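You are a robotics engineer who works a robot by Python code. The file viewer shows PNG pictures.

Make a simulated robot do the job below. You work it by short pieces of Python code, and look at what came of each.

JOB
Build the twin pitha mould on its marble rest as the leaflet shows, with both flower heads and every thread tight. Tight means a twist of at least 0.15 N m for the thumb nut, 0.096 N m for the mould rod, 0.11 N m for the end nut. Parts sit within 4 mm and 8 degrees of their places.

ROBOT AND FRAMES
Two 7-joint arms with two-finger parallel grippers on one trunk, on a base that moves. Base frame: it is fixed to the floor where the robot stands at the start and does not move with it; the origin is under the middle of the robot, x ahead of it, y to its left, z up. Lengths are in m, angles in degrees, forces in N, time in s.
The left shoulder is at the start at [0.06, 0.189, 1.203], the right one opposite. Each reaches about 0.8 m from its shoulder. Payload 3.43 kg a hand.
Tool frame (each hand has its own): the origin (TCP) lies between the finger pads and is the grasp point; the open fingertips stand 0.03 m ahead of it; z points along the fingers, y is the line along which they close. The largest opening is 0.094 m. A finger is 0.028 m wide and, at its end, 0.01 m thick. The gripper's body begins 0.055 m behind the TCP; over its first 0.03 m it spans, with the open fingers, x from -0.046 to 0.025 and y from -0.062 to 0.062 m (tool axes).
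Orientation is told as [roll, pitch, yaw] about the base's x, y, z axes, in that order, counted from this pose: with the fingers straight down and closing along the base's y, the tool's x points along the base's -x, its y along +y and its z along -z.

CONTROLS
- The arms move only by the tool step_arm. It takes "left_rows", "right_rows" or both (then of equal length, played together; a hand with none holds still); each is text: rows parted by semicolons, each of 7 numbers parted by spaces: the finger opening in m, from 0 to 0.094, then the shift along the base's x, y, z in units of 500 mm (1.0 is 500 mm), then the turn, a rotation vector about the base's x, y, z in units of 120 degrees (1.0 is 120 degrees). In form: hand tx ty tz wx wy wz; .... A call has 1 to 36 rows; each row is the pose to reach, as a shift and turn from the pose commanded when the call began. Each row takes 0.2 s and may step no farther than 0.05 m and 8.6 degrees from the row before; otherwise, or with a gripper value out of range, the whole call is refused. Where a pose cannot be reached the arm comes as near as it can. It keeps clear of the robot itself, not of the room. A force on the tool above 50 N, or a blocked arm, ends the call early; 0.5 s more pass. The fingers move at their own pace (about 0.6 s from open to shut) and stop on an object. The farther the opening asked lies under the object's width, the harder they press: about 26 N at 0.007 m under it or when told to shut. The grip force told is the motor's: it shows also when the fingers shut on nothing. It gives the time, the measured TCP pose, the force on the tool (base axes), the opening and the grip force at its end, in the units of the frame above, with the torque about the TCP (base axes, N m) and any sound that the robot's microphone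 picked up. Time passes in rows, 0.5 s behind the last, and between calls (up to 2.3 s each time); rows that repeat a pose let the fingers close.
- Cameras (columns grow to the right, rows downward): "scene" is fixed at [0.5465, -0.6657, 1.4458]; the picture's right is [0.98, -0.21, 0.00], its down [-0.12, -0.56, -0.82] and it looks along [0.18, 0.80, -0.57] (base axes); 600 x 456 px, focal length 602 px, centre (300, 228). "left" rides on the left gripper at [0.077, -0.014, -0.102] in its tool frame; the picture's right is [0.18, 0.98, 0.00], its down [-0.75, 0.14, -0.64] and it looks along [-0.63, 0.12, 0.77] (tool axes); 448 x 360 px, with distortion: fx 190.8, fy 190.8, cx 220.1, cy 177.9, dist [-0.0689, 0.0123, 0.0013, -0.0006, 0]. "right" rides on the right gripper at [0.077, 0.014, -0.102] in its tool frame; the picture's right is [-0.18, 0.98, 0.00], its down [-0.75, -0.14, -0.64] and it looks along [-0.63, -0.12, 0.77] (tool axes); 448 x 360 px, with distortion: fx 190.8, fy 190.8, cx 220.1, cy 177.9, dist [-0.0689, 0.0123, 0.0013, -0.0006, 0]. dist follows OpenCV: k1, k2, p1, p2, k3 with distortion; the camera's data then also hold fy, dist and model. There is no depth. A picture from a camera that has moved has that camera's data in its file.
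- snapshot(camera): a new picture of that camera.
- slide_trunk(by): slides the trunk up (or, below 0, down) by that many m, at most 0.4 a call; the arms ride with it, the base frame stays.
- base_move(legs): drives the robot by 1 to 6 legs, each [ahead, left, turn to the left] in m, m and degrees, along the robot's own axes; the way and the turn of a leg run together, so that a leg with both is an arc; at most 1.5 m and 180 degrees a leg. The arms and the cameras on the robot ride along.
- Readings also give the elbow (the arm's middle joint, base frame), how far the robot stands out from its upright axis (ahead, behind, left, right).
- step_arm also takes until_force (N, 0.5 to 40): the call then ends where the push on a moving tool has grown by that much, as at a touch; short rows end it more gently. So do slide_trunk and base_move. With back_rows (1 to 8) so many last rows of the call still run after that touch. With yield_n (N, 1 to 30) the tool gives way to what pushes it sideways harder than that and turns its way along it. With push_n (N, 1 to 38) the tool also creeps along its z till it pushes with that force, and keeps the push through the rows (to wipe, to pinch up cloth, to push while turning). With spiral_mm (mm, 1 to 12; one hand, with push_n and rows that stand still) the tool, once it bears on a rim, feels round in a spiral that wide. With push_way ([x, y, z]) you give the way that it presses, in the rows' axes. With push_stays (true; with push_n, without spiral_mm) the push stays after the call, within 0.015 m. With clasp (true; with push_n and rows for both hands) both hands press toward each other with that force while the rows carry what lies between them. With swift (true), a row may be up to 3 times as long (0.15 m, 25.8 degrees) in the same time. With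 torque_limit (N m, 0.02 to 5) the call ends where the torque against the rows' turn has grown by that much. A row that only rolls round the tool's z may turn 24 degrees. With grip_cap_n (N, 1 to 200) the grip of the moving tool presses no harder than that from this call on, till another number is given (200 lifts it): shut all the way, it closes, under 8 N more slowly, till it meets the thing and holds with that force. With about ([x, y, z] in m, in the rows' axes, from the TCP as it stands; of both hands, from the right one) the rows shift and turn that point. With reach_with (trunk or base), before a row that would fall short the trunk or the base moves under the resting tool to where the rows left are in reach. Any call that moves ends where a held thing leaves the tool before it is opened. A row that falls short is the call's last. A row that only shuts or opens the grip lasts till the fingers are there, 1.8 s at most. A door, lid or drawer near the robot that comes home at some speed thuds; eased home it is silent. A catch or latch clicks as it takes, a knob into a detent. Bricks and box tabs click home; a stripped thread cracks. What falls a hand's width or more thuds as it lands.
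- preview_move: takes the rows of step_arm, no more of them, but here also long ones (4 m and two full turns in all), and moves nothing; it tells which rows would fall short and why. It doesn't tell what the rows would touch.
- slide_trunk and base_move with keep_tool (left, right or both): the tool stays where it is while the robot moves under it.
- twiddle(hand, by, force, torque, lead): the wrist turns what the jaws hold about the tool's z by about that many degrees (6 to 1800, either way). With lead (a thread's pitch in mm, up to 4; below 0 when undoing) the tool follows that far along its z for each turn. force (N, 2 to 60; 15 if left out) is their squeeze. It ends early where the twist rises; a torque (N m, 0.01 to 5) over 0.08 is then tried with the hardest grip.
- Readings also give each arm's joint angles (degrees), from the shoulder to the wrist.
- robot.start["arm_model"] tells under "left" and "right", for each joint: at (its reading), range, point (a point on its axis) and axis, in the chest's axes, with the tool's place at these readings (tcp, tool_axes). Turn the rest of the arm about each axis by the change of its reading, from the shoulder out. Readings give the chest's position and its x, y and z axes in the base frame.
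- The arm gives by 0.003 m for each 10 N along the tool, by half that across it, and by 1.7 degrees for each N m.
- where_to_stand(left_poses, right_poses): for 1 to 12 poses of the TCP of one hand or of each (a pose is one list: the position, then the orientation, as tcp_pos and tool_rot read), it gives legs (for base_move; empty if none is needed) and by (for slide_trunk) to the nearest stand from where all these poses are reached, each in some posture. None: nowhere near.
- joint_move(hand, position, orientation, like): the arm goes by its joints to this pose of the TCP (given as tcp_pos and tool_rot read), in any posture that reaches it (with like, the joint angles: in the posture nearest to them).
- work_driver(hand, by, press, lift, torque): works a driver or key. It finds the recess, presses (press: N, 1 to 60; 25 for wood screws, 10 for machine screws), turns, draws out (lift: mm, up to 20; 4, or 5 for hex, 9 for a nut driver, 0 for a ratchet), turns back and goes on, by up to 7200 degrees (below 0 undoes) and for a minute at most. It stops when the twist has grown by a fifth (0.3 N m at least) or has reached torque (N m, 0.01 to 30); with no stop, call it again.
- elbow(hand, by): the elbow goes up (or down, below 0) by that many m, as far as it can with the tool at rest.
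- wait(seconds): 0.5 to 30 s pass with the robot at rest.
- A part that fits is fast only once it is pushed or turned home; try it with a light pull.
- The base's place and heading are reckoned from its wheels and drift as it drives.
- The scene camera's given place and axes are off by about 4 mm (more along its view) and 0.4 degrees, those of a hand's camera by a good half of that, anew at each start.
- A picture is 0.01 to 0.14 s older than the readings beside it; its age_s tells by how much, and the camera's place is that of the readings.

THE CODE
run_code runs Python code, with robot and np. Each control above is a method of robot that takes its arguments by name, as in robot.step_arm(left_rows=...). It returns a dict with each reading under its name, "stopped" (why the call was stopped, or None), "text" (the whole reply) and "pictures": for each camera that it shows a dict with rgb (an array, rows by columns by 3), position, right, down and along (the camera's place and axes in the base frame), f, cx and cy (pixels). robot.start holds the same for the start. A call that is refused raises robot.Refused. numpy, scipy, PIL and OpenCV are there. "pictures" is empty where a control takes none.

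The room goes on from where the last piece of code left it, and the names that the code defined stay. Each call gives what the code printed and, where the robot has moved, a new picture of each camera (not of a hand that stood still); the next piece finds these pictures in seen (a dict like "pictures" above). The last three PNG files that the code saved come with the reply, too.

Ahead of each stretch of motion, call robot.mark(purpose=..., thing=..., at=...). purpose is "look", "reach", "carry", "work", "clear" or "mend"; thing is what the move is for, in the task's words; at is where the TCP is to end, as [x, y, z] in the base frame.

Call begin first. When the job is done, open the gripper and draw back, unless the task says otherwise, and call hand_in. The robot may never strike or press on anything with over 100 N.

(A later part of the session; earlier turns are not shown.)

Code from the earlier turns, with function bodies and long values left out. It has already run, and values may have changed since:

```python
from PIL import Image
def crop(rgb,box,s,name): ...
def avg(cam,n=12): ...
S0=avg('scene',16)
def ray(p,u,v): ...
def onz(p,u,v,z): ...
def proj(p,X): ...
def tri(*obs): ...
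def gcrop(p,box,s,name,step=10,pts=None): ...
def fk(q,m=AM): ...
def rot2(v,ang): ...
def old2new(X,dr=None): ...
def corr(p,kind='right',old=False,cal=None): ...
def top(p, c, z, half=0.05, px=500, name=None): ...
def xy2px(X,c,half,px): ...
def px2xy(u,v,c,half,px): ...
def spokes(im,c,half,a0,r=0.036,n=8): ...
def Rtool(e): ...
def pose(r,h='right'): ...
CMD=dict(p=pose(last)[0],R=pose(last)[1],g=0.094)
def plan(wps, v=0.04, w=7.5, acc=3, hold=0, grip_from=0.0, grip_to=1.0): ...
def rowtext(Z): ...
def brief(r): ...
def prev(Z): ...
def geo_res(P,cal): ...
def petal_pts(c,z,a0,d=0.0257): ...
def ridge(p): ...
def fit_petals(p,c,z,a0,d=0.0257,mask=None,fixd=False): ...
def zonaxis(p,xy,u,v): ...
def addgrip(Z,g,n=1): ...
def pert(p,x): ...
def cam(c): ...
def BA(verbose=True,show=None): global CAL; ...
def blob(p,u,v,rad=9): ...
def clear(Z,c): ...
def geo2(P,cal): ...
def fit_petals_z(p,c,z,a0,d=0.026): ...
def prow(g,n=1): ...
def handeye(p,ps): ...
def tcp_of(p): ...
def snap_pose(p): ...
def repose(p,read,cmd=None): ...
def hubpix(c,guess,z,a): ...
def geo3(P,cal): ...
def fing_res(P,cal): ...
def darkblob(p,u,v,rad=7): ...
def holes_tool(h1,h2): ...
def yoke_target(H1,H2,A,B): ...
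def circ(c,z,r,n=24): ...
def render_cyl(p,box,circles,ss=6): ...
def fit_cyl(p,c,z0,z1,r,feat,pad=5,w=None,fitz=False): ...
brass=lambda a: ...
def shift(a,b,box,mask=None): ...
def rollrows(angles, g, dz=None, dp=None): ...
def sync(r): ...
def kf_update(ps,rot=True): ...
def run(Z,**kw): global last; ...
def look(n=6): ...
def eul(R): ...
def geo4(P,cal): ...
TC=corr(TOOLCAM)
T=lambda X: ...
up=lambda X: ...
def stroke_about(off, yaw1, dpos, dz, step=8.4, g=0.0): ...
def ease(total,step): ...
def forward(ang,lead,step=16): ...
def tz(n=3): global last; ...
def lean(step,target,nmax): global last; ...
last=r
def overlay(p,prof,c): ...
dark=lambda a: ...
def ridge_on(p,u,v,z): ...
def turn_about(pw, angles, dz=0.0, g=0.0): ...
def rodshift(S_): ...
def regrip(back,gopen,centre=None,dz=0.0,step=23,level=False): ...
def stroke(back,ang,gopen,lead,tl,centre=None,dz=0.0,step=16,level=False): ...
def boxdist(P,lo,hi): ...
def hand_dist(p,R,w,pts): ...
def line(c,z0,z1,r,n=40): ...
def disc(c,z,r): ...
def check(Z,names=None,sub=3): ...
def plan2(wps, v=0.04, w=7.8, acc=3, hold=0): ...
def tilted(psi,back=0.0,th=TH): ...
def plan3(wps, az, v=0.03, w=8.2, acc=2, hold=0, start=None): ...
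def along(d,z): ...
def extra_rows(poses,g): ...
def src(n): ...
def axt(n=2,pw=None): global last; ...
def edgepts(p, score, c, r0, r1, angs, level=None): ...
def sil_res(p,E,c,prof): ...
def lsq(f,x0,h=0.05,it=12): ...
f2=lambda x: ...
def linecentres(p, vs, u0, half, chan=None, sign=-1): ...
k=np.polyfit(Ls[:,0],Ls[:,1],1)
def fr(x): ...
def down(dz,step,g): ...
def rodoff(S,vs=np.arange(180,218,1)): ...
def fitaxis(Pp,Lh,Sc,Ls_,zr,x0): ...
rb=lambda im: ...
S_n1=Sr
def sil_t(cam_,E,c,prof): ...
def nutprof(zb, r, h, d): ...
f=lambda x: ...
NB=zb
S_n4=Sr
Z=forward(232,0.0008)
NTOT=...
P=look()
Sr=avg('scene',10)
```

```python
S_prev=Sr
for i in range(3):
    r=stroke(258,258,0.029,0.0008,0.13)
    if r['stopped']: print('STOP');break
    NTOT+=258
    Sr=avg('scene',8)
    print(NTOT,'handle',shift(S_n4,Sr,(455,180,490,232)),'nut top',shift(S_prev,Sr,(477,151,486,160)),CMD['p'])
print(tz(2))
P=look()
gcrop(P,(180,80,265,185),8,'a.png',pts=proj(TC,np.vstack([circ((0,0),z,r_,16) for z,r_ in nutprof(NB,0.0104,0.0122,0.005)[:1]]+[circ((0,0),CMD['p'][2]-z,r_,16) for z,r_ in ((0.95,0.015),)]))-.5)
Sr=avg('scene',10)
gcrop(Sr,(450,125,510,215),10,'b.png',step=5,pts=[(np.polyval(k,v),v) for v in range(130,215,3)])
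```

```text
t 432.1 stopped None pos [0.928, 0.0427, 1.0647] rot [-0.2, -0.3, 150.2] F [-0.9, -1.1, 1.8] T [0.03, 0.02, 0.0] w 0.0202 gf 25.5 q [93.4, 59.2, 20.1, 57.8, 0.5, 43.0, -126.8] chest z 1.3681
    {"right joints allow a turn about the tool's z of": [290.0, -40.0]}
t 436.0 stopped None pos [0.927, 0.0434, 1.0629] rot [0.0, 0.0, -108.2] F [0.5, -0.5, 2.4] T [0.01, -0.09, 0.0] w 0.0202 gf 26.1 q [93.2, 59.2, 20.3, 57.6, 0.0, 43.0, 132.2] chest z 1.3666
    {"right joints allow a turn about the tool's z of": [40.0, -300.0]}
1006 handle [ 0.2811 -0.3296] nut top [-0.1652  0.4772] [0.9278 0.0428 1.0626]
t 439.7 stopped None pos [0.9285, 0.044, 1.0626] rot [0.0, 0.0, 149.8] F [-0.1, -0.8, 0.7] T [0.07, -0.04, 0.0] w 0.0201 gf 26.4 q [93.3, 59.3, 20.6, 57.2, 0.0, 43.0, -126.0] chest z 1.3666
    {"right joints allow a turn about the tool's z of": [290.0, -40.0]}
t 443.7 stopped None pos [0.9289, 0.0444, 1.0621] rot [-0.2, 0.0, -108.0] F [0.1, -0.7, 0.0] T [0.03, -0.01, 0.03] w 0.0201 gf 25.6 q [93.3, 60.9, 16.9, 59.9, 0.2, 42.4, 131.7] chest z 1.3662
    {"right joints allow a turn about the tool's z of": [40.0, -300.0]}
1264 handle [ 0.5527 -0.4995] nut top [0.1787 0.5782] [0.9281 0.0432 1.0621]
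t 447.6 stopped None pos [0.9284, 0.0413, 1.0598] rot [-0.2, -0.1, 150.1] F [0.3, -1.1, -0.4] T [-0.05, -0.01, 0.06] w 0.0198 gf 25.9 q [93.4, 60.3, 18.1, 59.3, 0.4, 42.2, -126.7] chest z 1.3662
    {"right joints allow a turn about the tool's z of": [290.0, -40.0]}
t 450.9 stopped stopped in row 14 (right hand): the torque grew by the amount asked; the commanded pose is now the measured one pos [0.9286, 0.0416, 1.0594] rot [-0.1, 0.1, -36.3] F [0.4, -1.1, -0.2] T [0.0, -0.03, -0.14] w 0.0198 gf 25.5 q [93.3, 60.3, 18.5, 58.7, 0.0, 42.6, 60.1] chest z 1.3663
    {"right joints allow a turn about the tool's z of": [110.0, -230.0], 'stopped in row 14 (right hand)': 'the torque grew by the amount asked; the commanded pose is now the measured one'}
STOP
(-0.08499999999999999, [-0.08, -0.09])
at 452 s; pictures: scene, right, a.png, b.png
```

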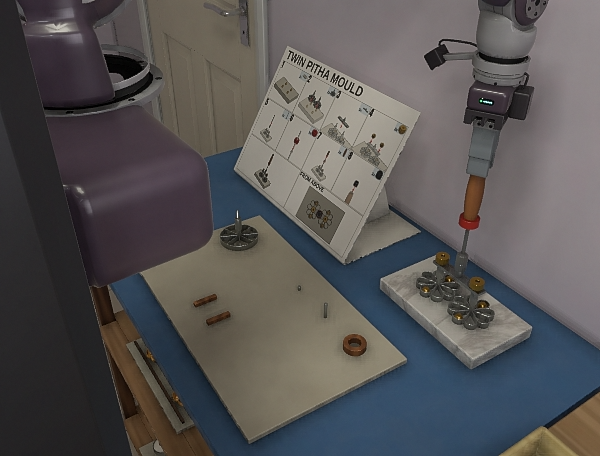

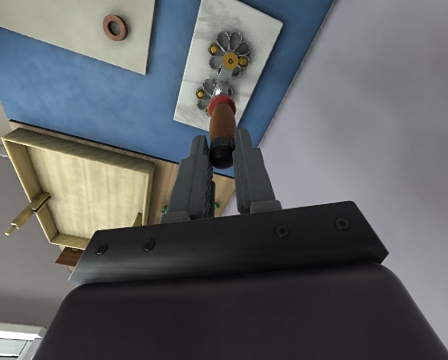

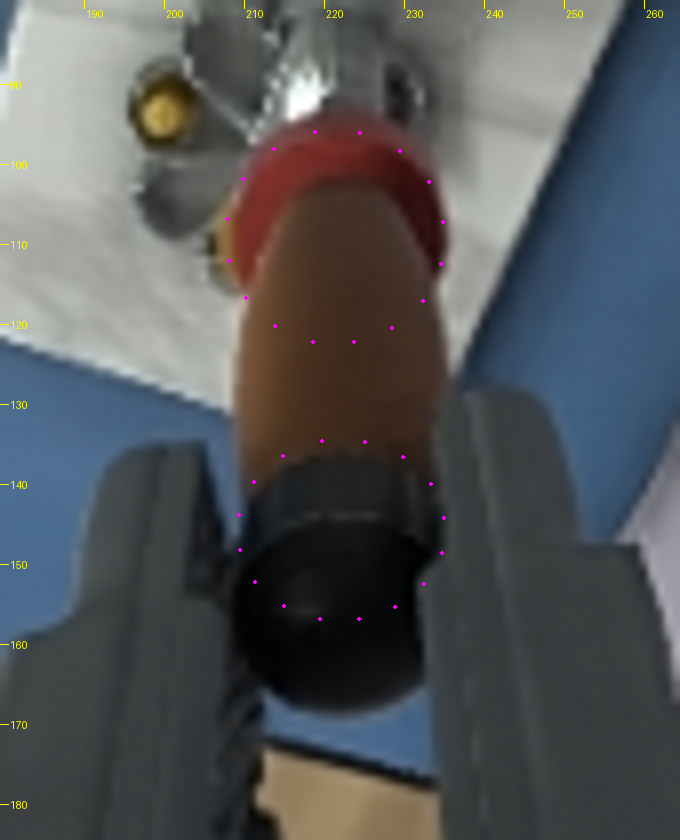

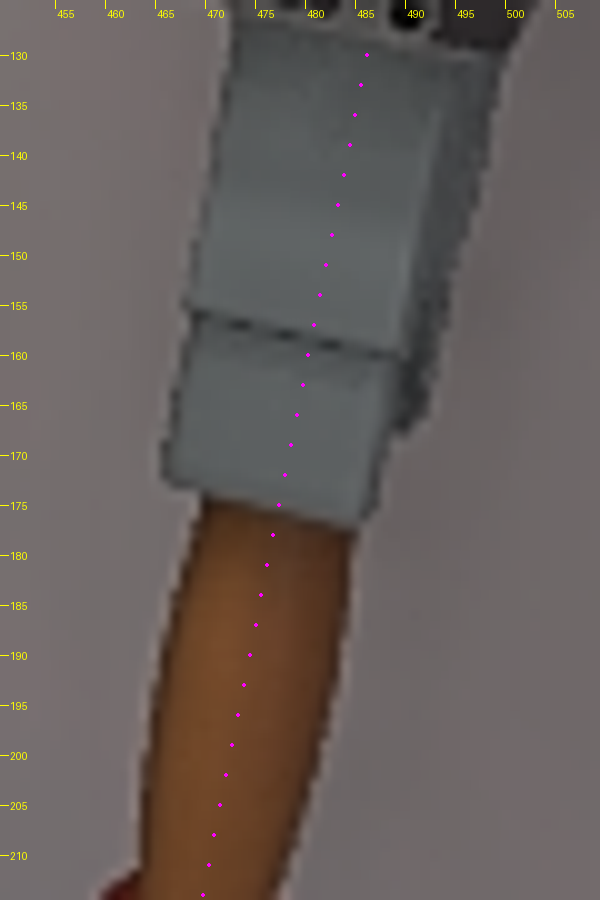

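```python
tot=0
for i in range(12):
    st=5.0 if i==0 else 2.5
    r=run(rollrows([-st,-st,-st,-st],0.0));tot+=st
    print('   ',tot,r['right_ft_torque'][2])
    if r['stopped'] or r['right_ft_torque'][2]>=0.155: break
print(tz(3),last['right_force'],last['right_gripper_width'])
```

```text
t 453.2 stopped None pos [0.9284, 0.0416, 1.0594] rot [-0.2, 0.1, -40.8] F [-0.9, -0.6, 0.9] T [0.0, 0.02, 0.01] w 0.0198 gf 26.1 q [93.3, 60.2, 18.5, 58.8, 0.1, 42.6, 64.6] chest z 1.3679
    {'right_mean force': [0.14, -0.65, -0.13], "right joints allow a turn about the tool's z of": [100.0, -230.0]}
    5.0 0.01
t 454.1 stopped None pos [0.9287, 0.0413, 1.0594] rot [-0.2, 0.2, -43.2] F [-1.0, 0.2, 0.0] T [0.09, 0.02, 0.05] w 0.0198 gf 26.3 q [93.4, 60.2, 18.5, 58.8, 0.2, 42.7, 66.8] chest z 1.3679
    {'right_mean force': [-0.22, 0.55, -0.33], "right joints allow a turn about the tool's z of": [100.0, -240.0]}
    7.5 0.05
t 455.0 stopped None pos [0.9282, 0.0411, 1.0594] rot [-0.1, 0.2, -45.6] F [-0.7, -0.3, -0.6] T [0.03, -0.07, 0.04] w 0.0198 gf 25.6 q [93.4, 60.0, 18.7, 59.0, 0.2, 42.4, 69.2] chest z 1.3679
    {'right_mean force': [0.32, 0.72, -0.23], "right joints allow a turn about the tool's z of": [100.0, -240.0]}
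    10.0 0.04
t 455.9 stopped None pos [0.928, 0.0411, 1.0593] rot [-0.1, 0.2, -48.1] F [1.7, 0.2, 0.0] T [0.03, -0.02, 0.05] w 0.0198 gf 26.1 q [93.4, 59.9, 18.8, 59.1, 0.2, 42.3, 71.7] chest z 1.3679
    {'right_mean force': [0.23, -0.17, -0.07], "right joints allow a turn about the tool's z of": [100.0, -240.0]}
    12.5 0.05
t 457.0 stopped None pos [0.9287, 0.0417, 1.0594] rot [-0.4, 0.1, -50.9] F [0.3, -0.5, -0.1] T [0.03, -0.01, 0.07] w 0.0198 gf 26.2 q [93.3, 60.3, 18.5, 58.7, 0.1, 42.7, 74.7] chest z 1.3679
    {'right_mean force': [0.08, -0.31, 0.28], "right joints allow a turn about the tool's z of": [90.0, -240.0]}
    15.0 0.07
t 457.9 stopped None pos [0.928, 0.0413, 1.0594] rot [-0.2, 0.0, -53.3] F [0.4, 0.4, -0.3] T [0.08, -0.08, 0.06] w 0.0198 gf 25.9 q [93.3, 59.9, 18.8, 59.1, 0.1, 42.3, 77.0] chest z 1.3679
    {'right_mean force': [0.62, 0.25, 0.08], "right joints allow a turn about the tool's z of": [90.0, -250.0]}
    17.5 0.06
t 458.8 stopped None pos [0.9283, 0.041, 1.0593] rot [-0.2, 0.1, -55.7] F [-0.6, 0.9, -0.3] T [0.07, 0.03, 0.05] w 0.0198 gf 26.0 q [93.4, 60.0, 18.7, 59.0, 0.2, 42.4, 79.3] chest z 1.3679
    {'right_mean force': [-0.49, 0.45, 0.22], "right joints allow a turn about the tool's z of": [90.0, -250.0]}
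    20.0 0.05
t 460.3 stopped None pos [0.9283, 0.0413, 1.0595] rot [-0.2, 0.0, -58.1] F [-0.2, 0.4, 0.1] T [0.0, -0.04, 0.13] w 0.0198 gf 26.0 q [93.4, 59.9, 18.8, 59.1, 0.1, 42.3, 81.7] chest z 1.3679
    {'right_mean force': [-0.03, -0.17, -0.01], "right joints allow a turn about the tool's z of": [90.0, -250.0]}
    22.5 0.13
t 461.2 stopped None pos [0.928, 0.0411, 1.0597] rot [-0.2, 0.0, -60.4] F [0.9, 0.5, -0.6] T [0.03, -0.03, 0.19] w 0.0197 gf 26.2 q [93.4, 59.8, 18.8, 59.2, 0.1, 42.3, 84.1] chest z 1.3679
    {'right_mean force': [0.19, 0.14, -0.65], "right joints allow a turn about the tool's z of": [80.0, -250.0]}
    25.0 0.19
(0.12333333333333334, [0.15, 0.1, 0.12]) [0.6, -0.3, -0.3] 0.0197
at 463 s; pictures: scene, right
```

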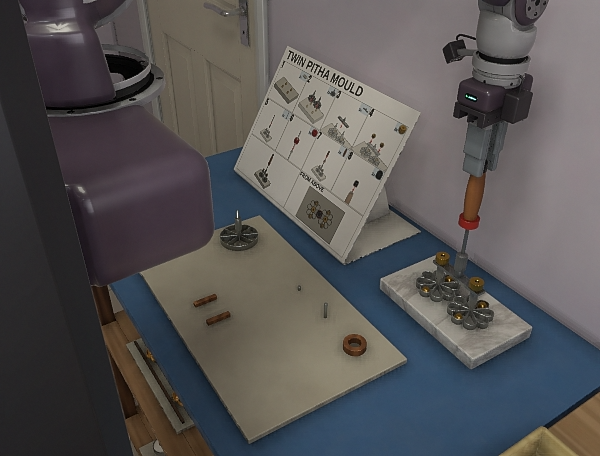

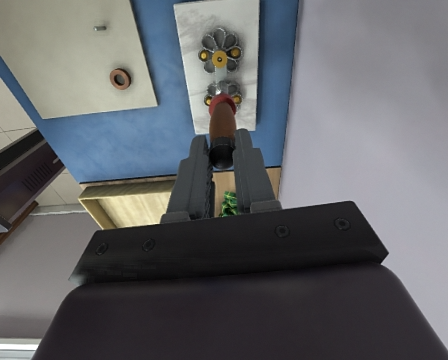

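```python
for i in range(4):
    st=2.0
    r=run(rollrows([-st,-st,-st],0.0));tot+=st
    m,v=tz(2);m=(2*m+r['right_ft_torque'][2])/3
    print('   ',tot,round(m,3),v,last['right_gripper_width'])
    if r['stopped'] or m>=0.16: break
```

```text
t 463.4 stopped None pos [0.9289, 0.0416, 1.0599] rot [-0.4, -0.2, -62.3] F [-0.6, -0.6, -1.1] T [-0.05, 0.01, 0.21] w 0.0197 gf 26.1 q [93.3, 60.2, 18.5, 58.7, 0.0, 42.9, 86.2] chest z 1.3679
    {'right_mean force': [-0.35, -0.47, -0.05], "right joints allow a turn about the tool's z of": [80.0, -250.0]}
    27.0 0.17 [0.18, 0.12] 0.0197
at 464 s; pictures: scene
```

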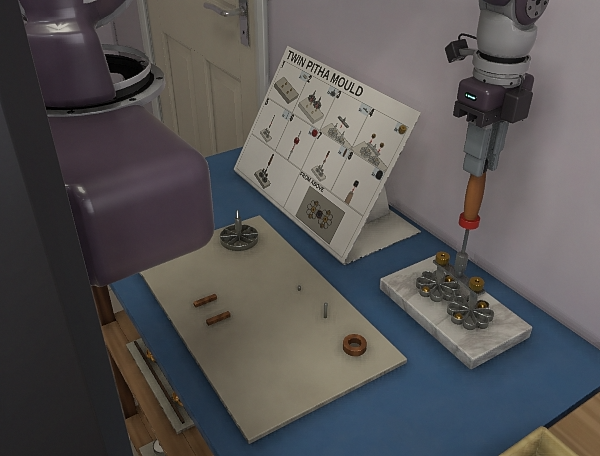

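```python
print(tz(4))
P=look();gcrop(P,(180,80,265,185),8,'a.png')
```

```text
(0.1025, [0.09, 0.14, 0.13, 0.05])
at 466 s; pictures: scene, a.png
```

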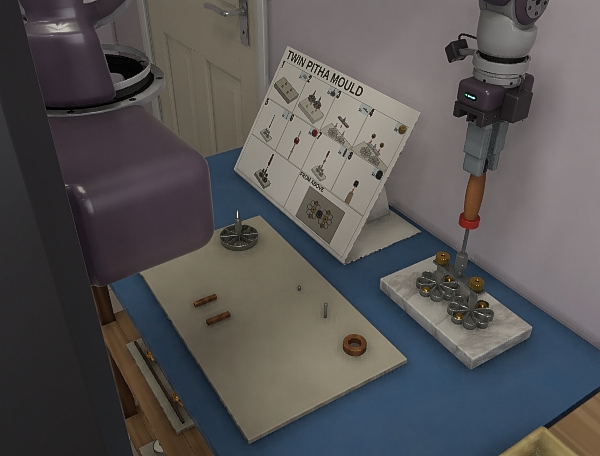

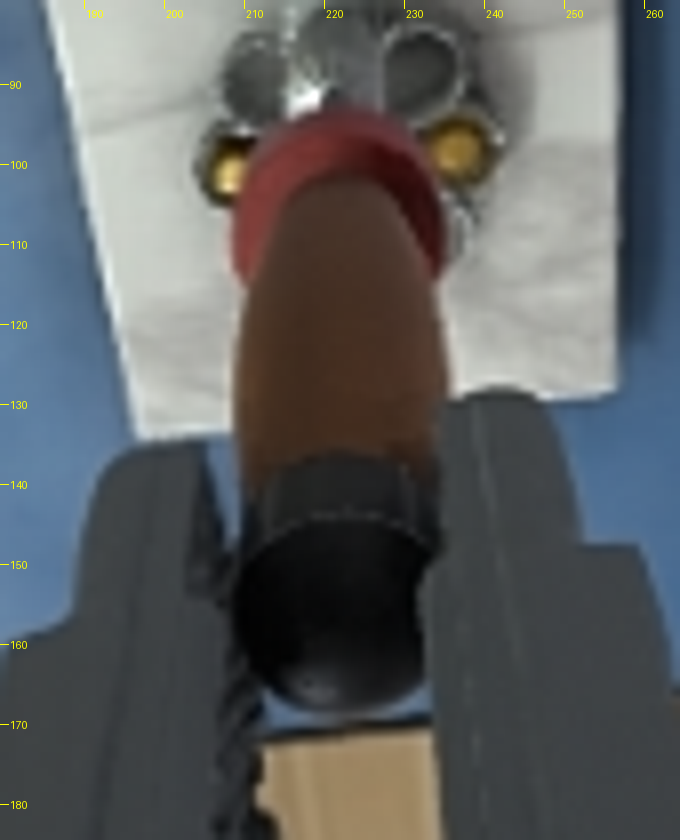

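```python
Sr=avg('scene',12)
for nm,b in (('nut A',(434,250,450,266)),('nut B',(468,275,485,292)),('head B',(446,300,494,330)),('marble corner L',(376,272,395,296)),('marble corner R',(515,318,536,345)),('marble corner F',(460,350,485,372))):
    print(nm,'vs before the nut',np.round(shift(S_n4,Sr,b),2), 'vs start',np.round(shift(S0,Sr,b),2) if 'marble' in nm else '')
print(tz(6))
```

```text
nut A vs before the nut [ 0.32 -0.32] vs start 
nut B vs before the nut [ 0.21 -0.3 ] vs start 
head B vs before the nut [ 0.09 -0.17] vs start 
marble corner L vs before the nut [-0.02  0.01] vs start [-0.09  0.11]
marble corner R vs before the nut [-0. -0.] vs start [0.13 0.14]
marble corner F vs before the nut [-0.01 -0.  ] vs start [0.1  0.08]
(0.075, [0.1, 0.06, 0.11, 0.05, 0.05, 0.08])
at 470 s; pictures: scene
```

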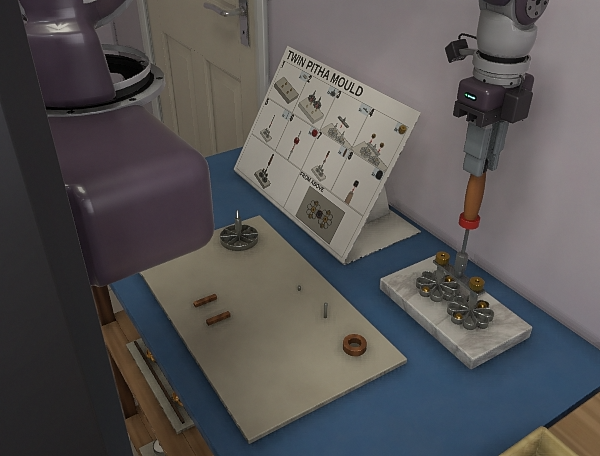

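```python
c=CMD['p'].copy();y0=eul(CMD['R'])[2]
end=np.array([0.76,-0.035,1.11])
robot.mark(purpose='clear',thing='end nut',at=[float(x) for x in end])
g0=CMD['g'];CMD['g']=0.04
Z=plan([(c+[0,0,0.028],y0,0.05),(c+[-0.03,-0.014,0.052],y0+8,0.07),(end,y0+50,0.09)],v=0.035,w=8,acc=2,hold=1)
CMD['g']=g0
Z=np.vstack([prow(0.04),Z]);prev(Z);print(np.round(Z,3))
r=run(Z)
Sr=avg('scene',14);S_end=Sr
gcrop(Sr,(370,140,545,380),4,'b.png',step=10)
P=look();P_end=P
gcrop(P,(0,0,448,230),2.5,'a.png',step=0)
```

```text
11 rows: every row is in reach
[[ 0.928  0.042  1.06   0.     0.     0.     0.04 ]
 [ 0.928  0.042  1.076  0.001 -0.003  0.     0.045]
 [ 0.918  0.037  1.103  0.002 -0.004  0.048  0.061]
 [ 0.892  0.025  1.112  0.002 -0.004  0.172  0.072]
 [ 0.866  0.013  1.112  0.003 -0.003  0.299  0.078]
 [ 0.841  0.002  1.112  0.003 -0.003  0.427  0.083]
 [ 0.817 -0.009  1.111  0.003 -0.003  0.554  0.086]
 [ 0.794 -0.02   1.111  0.003 -0.003  0.682  0.089]
 [ 0.771 -0.03   1.11   0.003 -0.003  0.809  0.09 ]
 [ 0.76  -0.035  1.11   0.003 -0.003  0.873  0.09 ]
 [ 0.76  -0.035  1.11   0.003 -0.003  0.873  0.09 ]]
t 472.7 stopped None pos [0.7586, -0.0357, 1.1121] rot [0.1, 0.3, -13.1] F [-0.7, 0.3, -0.2] T [-0.04, -0.01, -0.03] w 0.0899 gf 0.0 q [94.1, 21.0, 38.6, 103.5, 1.1, 17.1, 34.9] chest z 1.3687
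    {"right joints allow a turn about the tool's z of": [130.0, -200.0]}
at 473 s; pictures: scene, right, b.png, a.png
```

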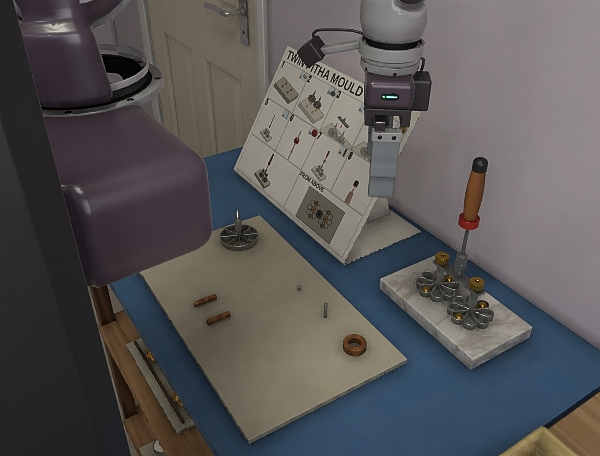

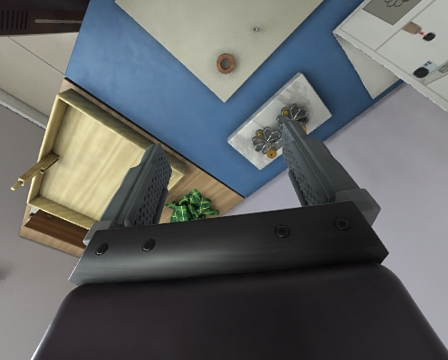

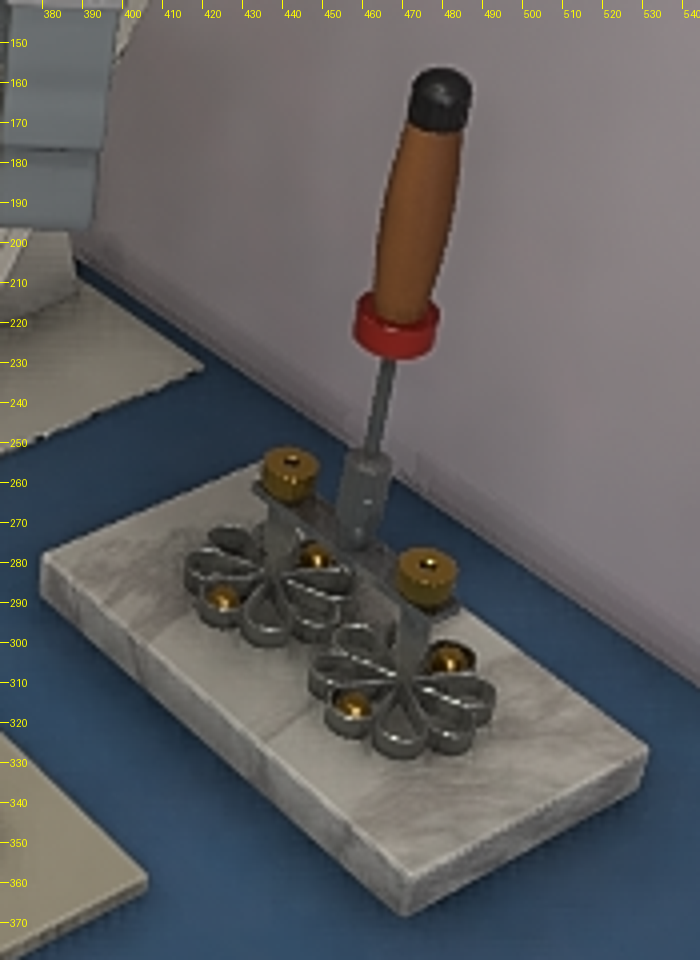

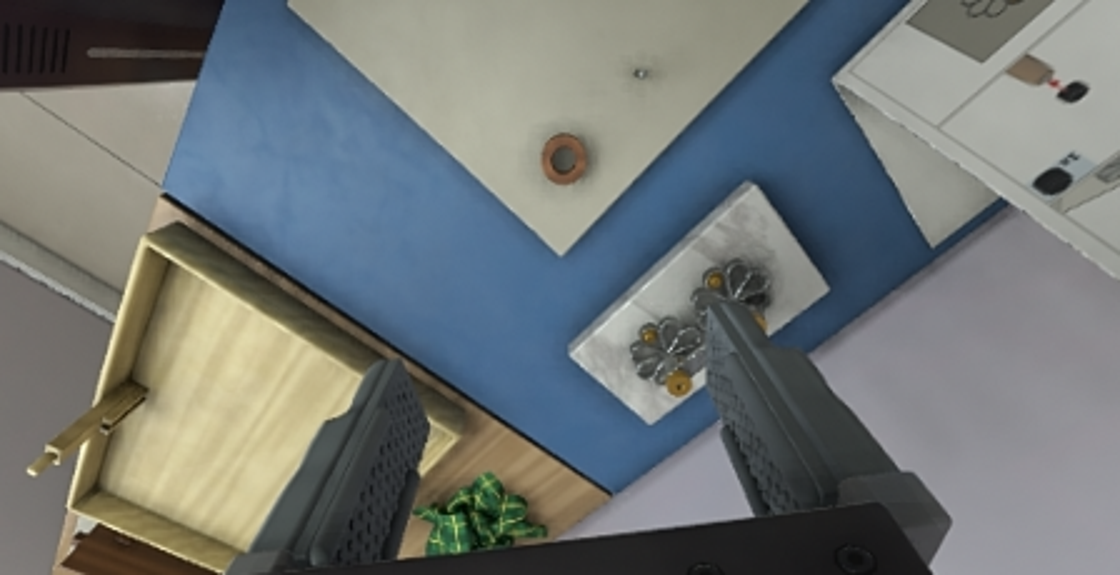

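```python
a=Image.fromarray(S0['rgb']).resize((900,684),Image.BICUBIC);b=Image.fromarray(S_end['rgb']).resize((900,684),Image.BICUBIC)
W=Image.new('RGB',(1800,684));W.paste(a,(0,0));W.paste(b,(900,0));W.save('a.png')
gcrop(S_n1,(228,40,428,270),5,'b.png',step=0)
gcrop(S_end,(450,148,500,238),10,'c.png',step=5)
for nm,bx in (('wheel',(218,205,260,252)),('sticks',(190,290,235,328)),('leaflet',(232,150,262,200)),('cup',(341,331,362,349)),('marble',(515,318,536,345))):
    print(nm,np.round(shift(S0,S_end,bx),2))
print('assembly vs before end nut',[np.round(shift(S_n4,S_end,bx),2) for bx in ((434,250,450,266),(468,275,485,292),(455,180,490,232))])
```

```text
wheel [0.07 0.07]
sticks [-0.46  0.38]
leaflet [-0.   -0.01]
cup [-0.19 -0.2 ]
marble [0.12 0.13]
assembly vs before end nut [array([-0.01, -0.1 ]), array([ 0.12, -0.07]), array([ 0.2 , -0.06])]
at 473 s; pictures: a.png, b.png, c.png
```

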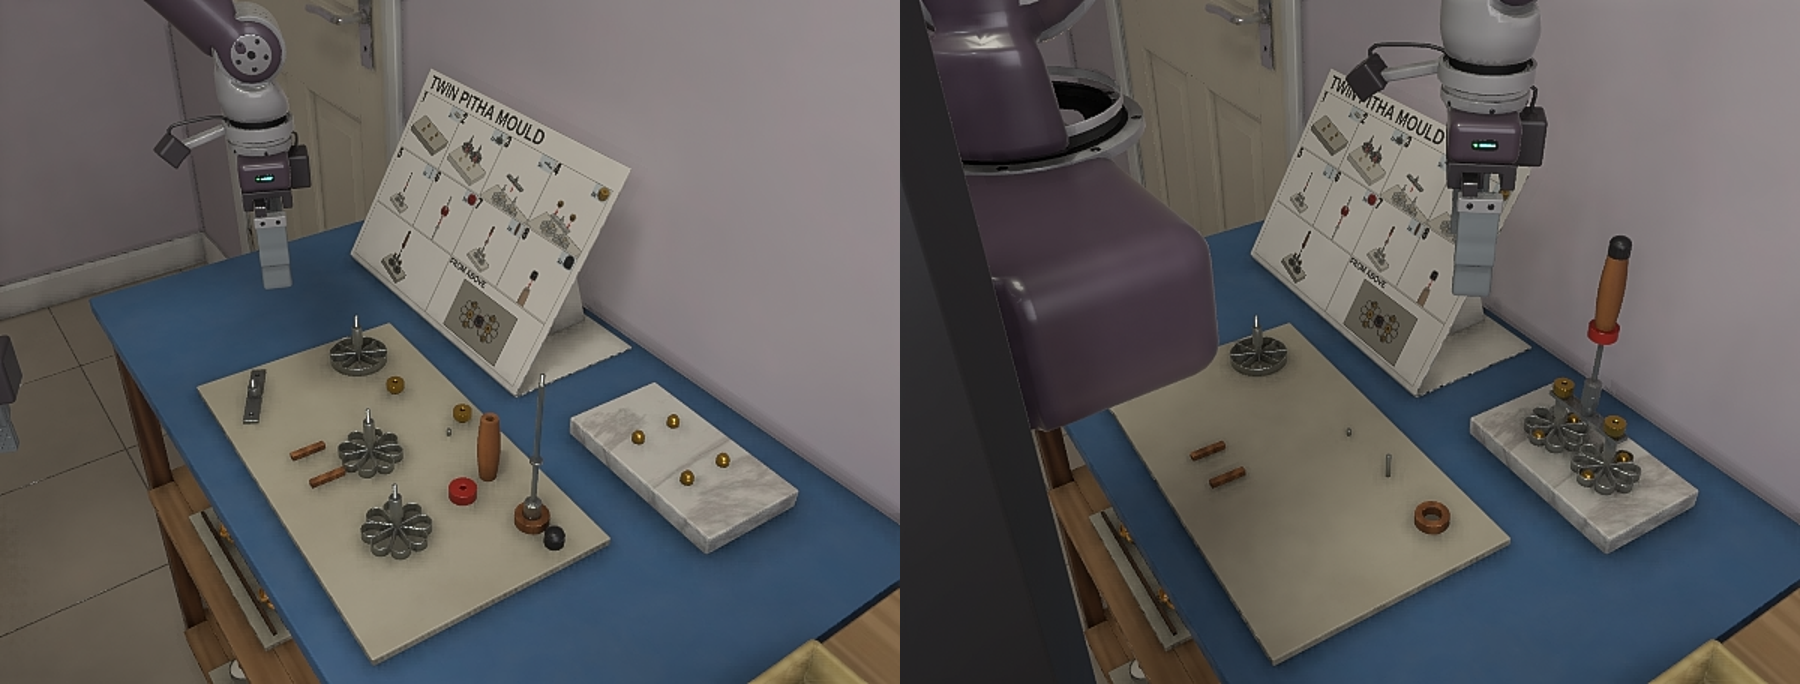

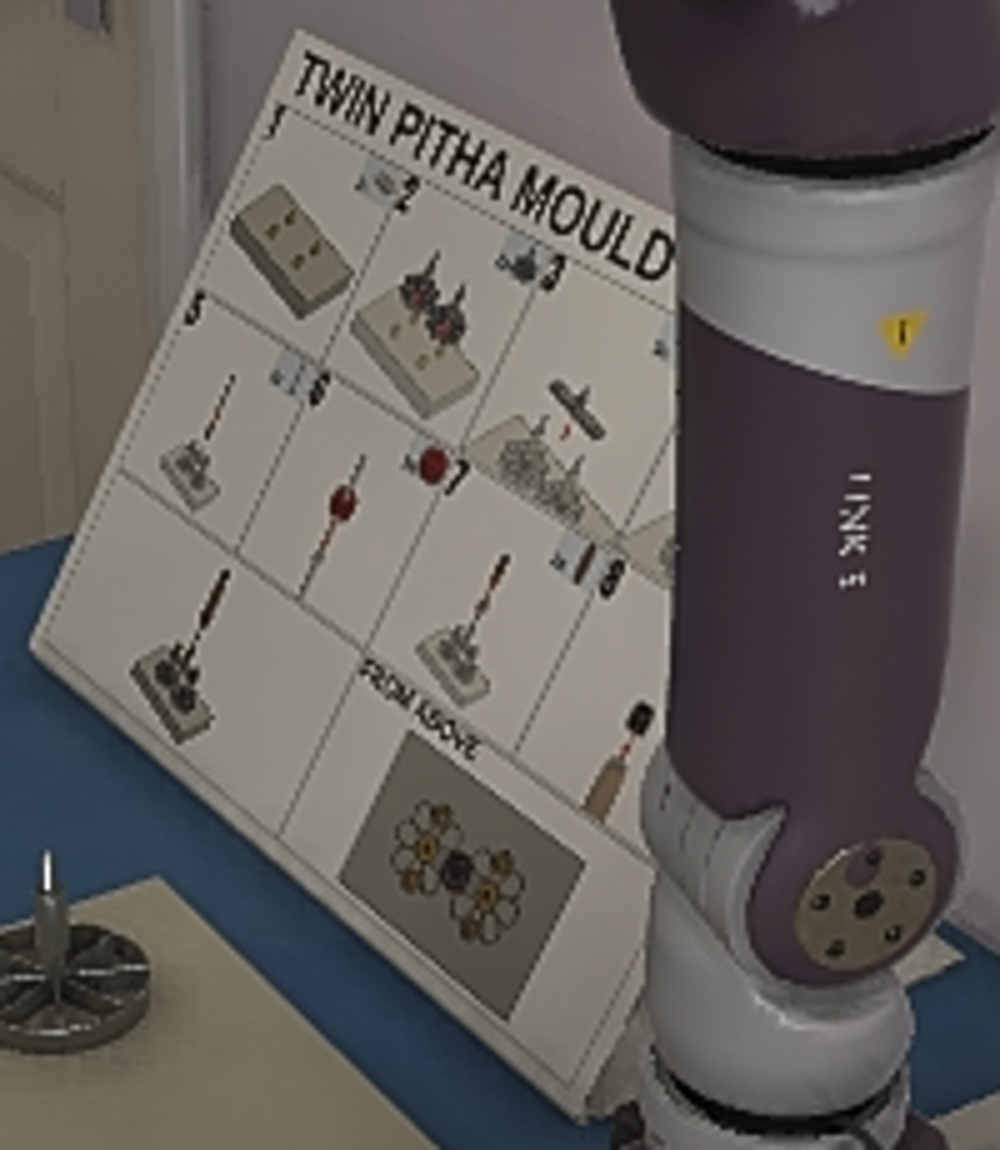

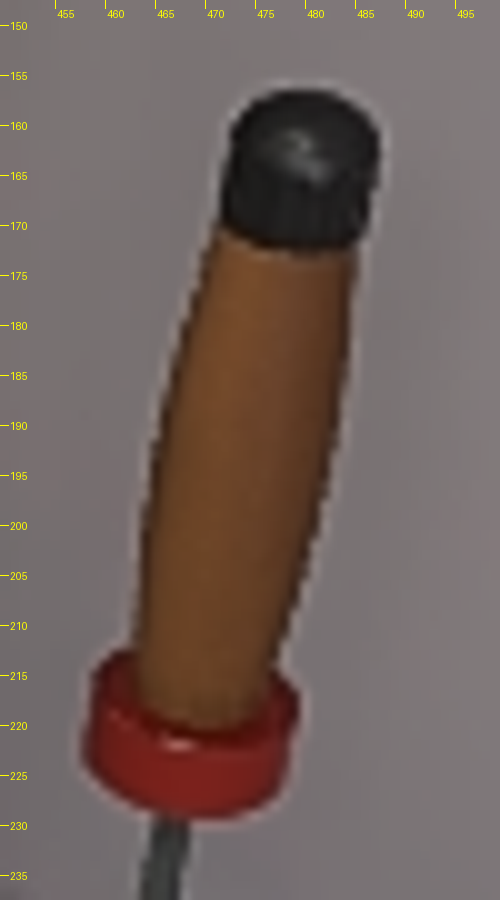

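Request:
hand_in()

```text
Handed in.
```

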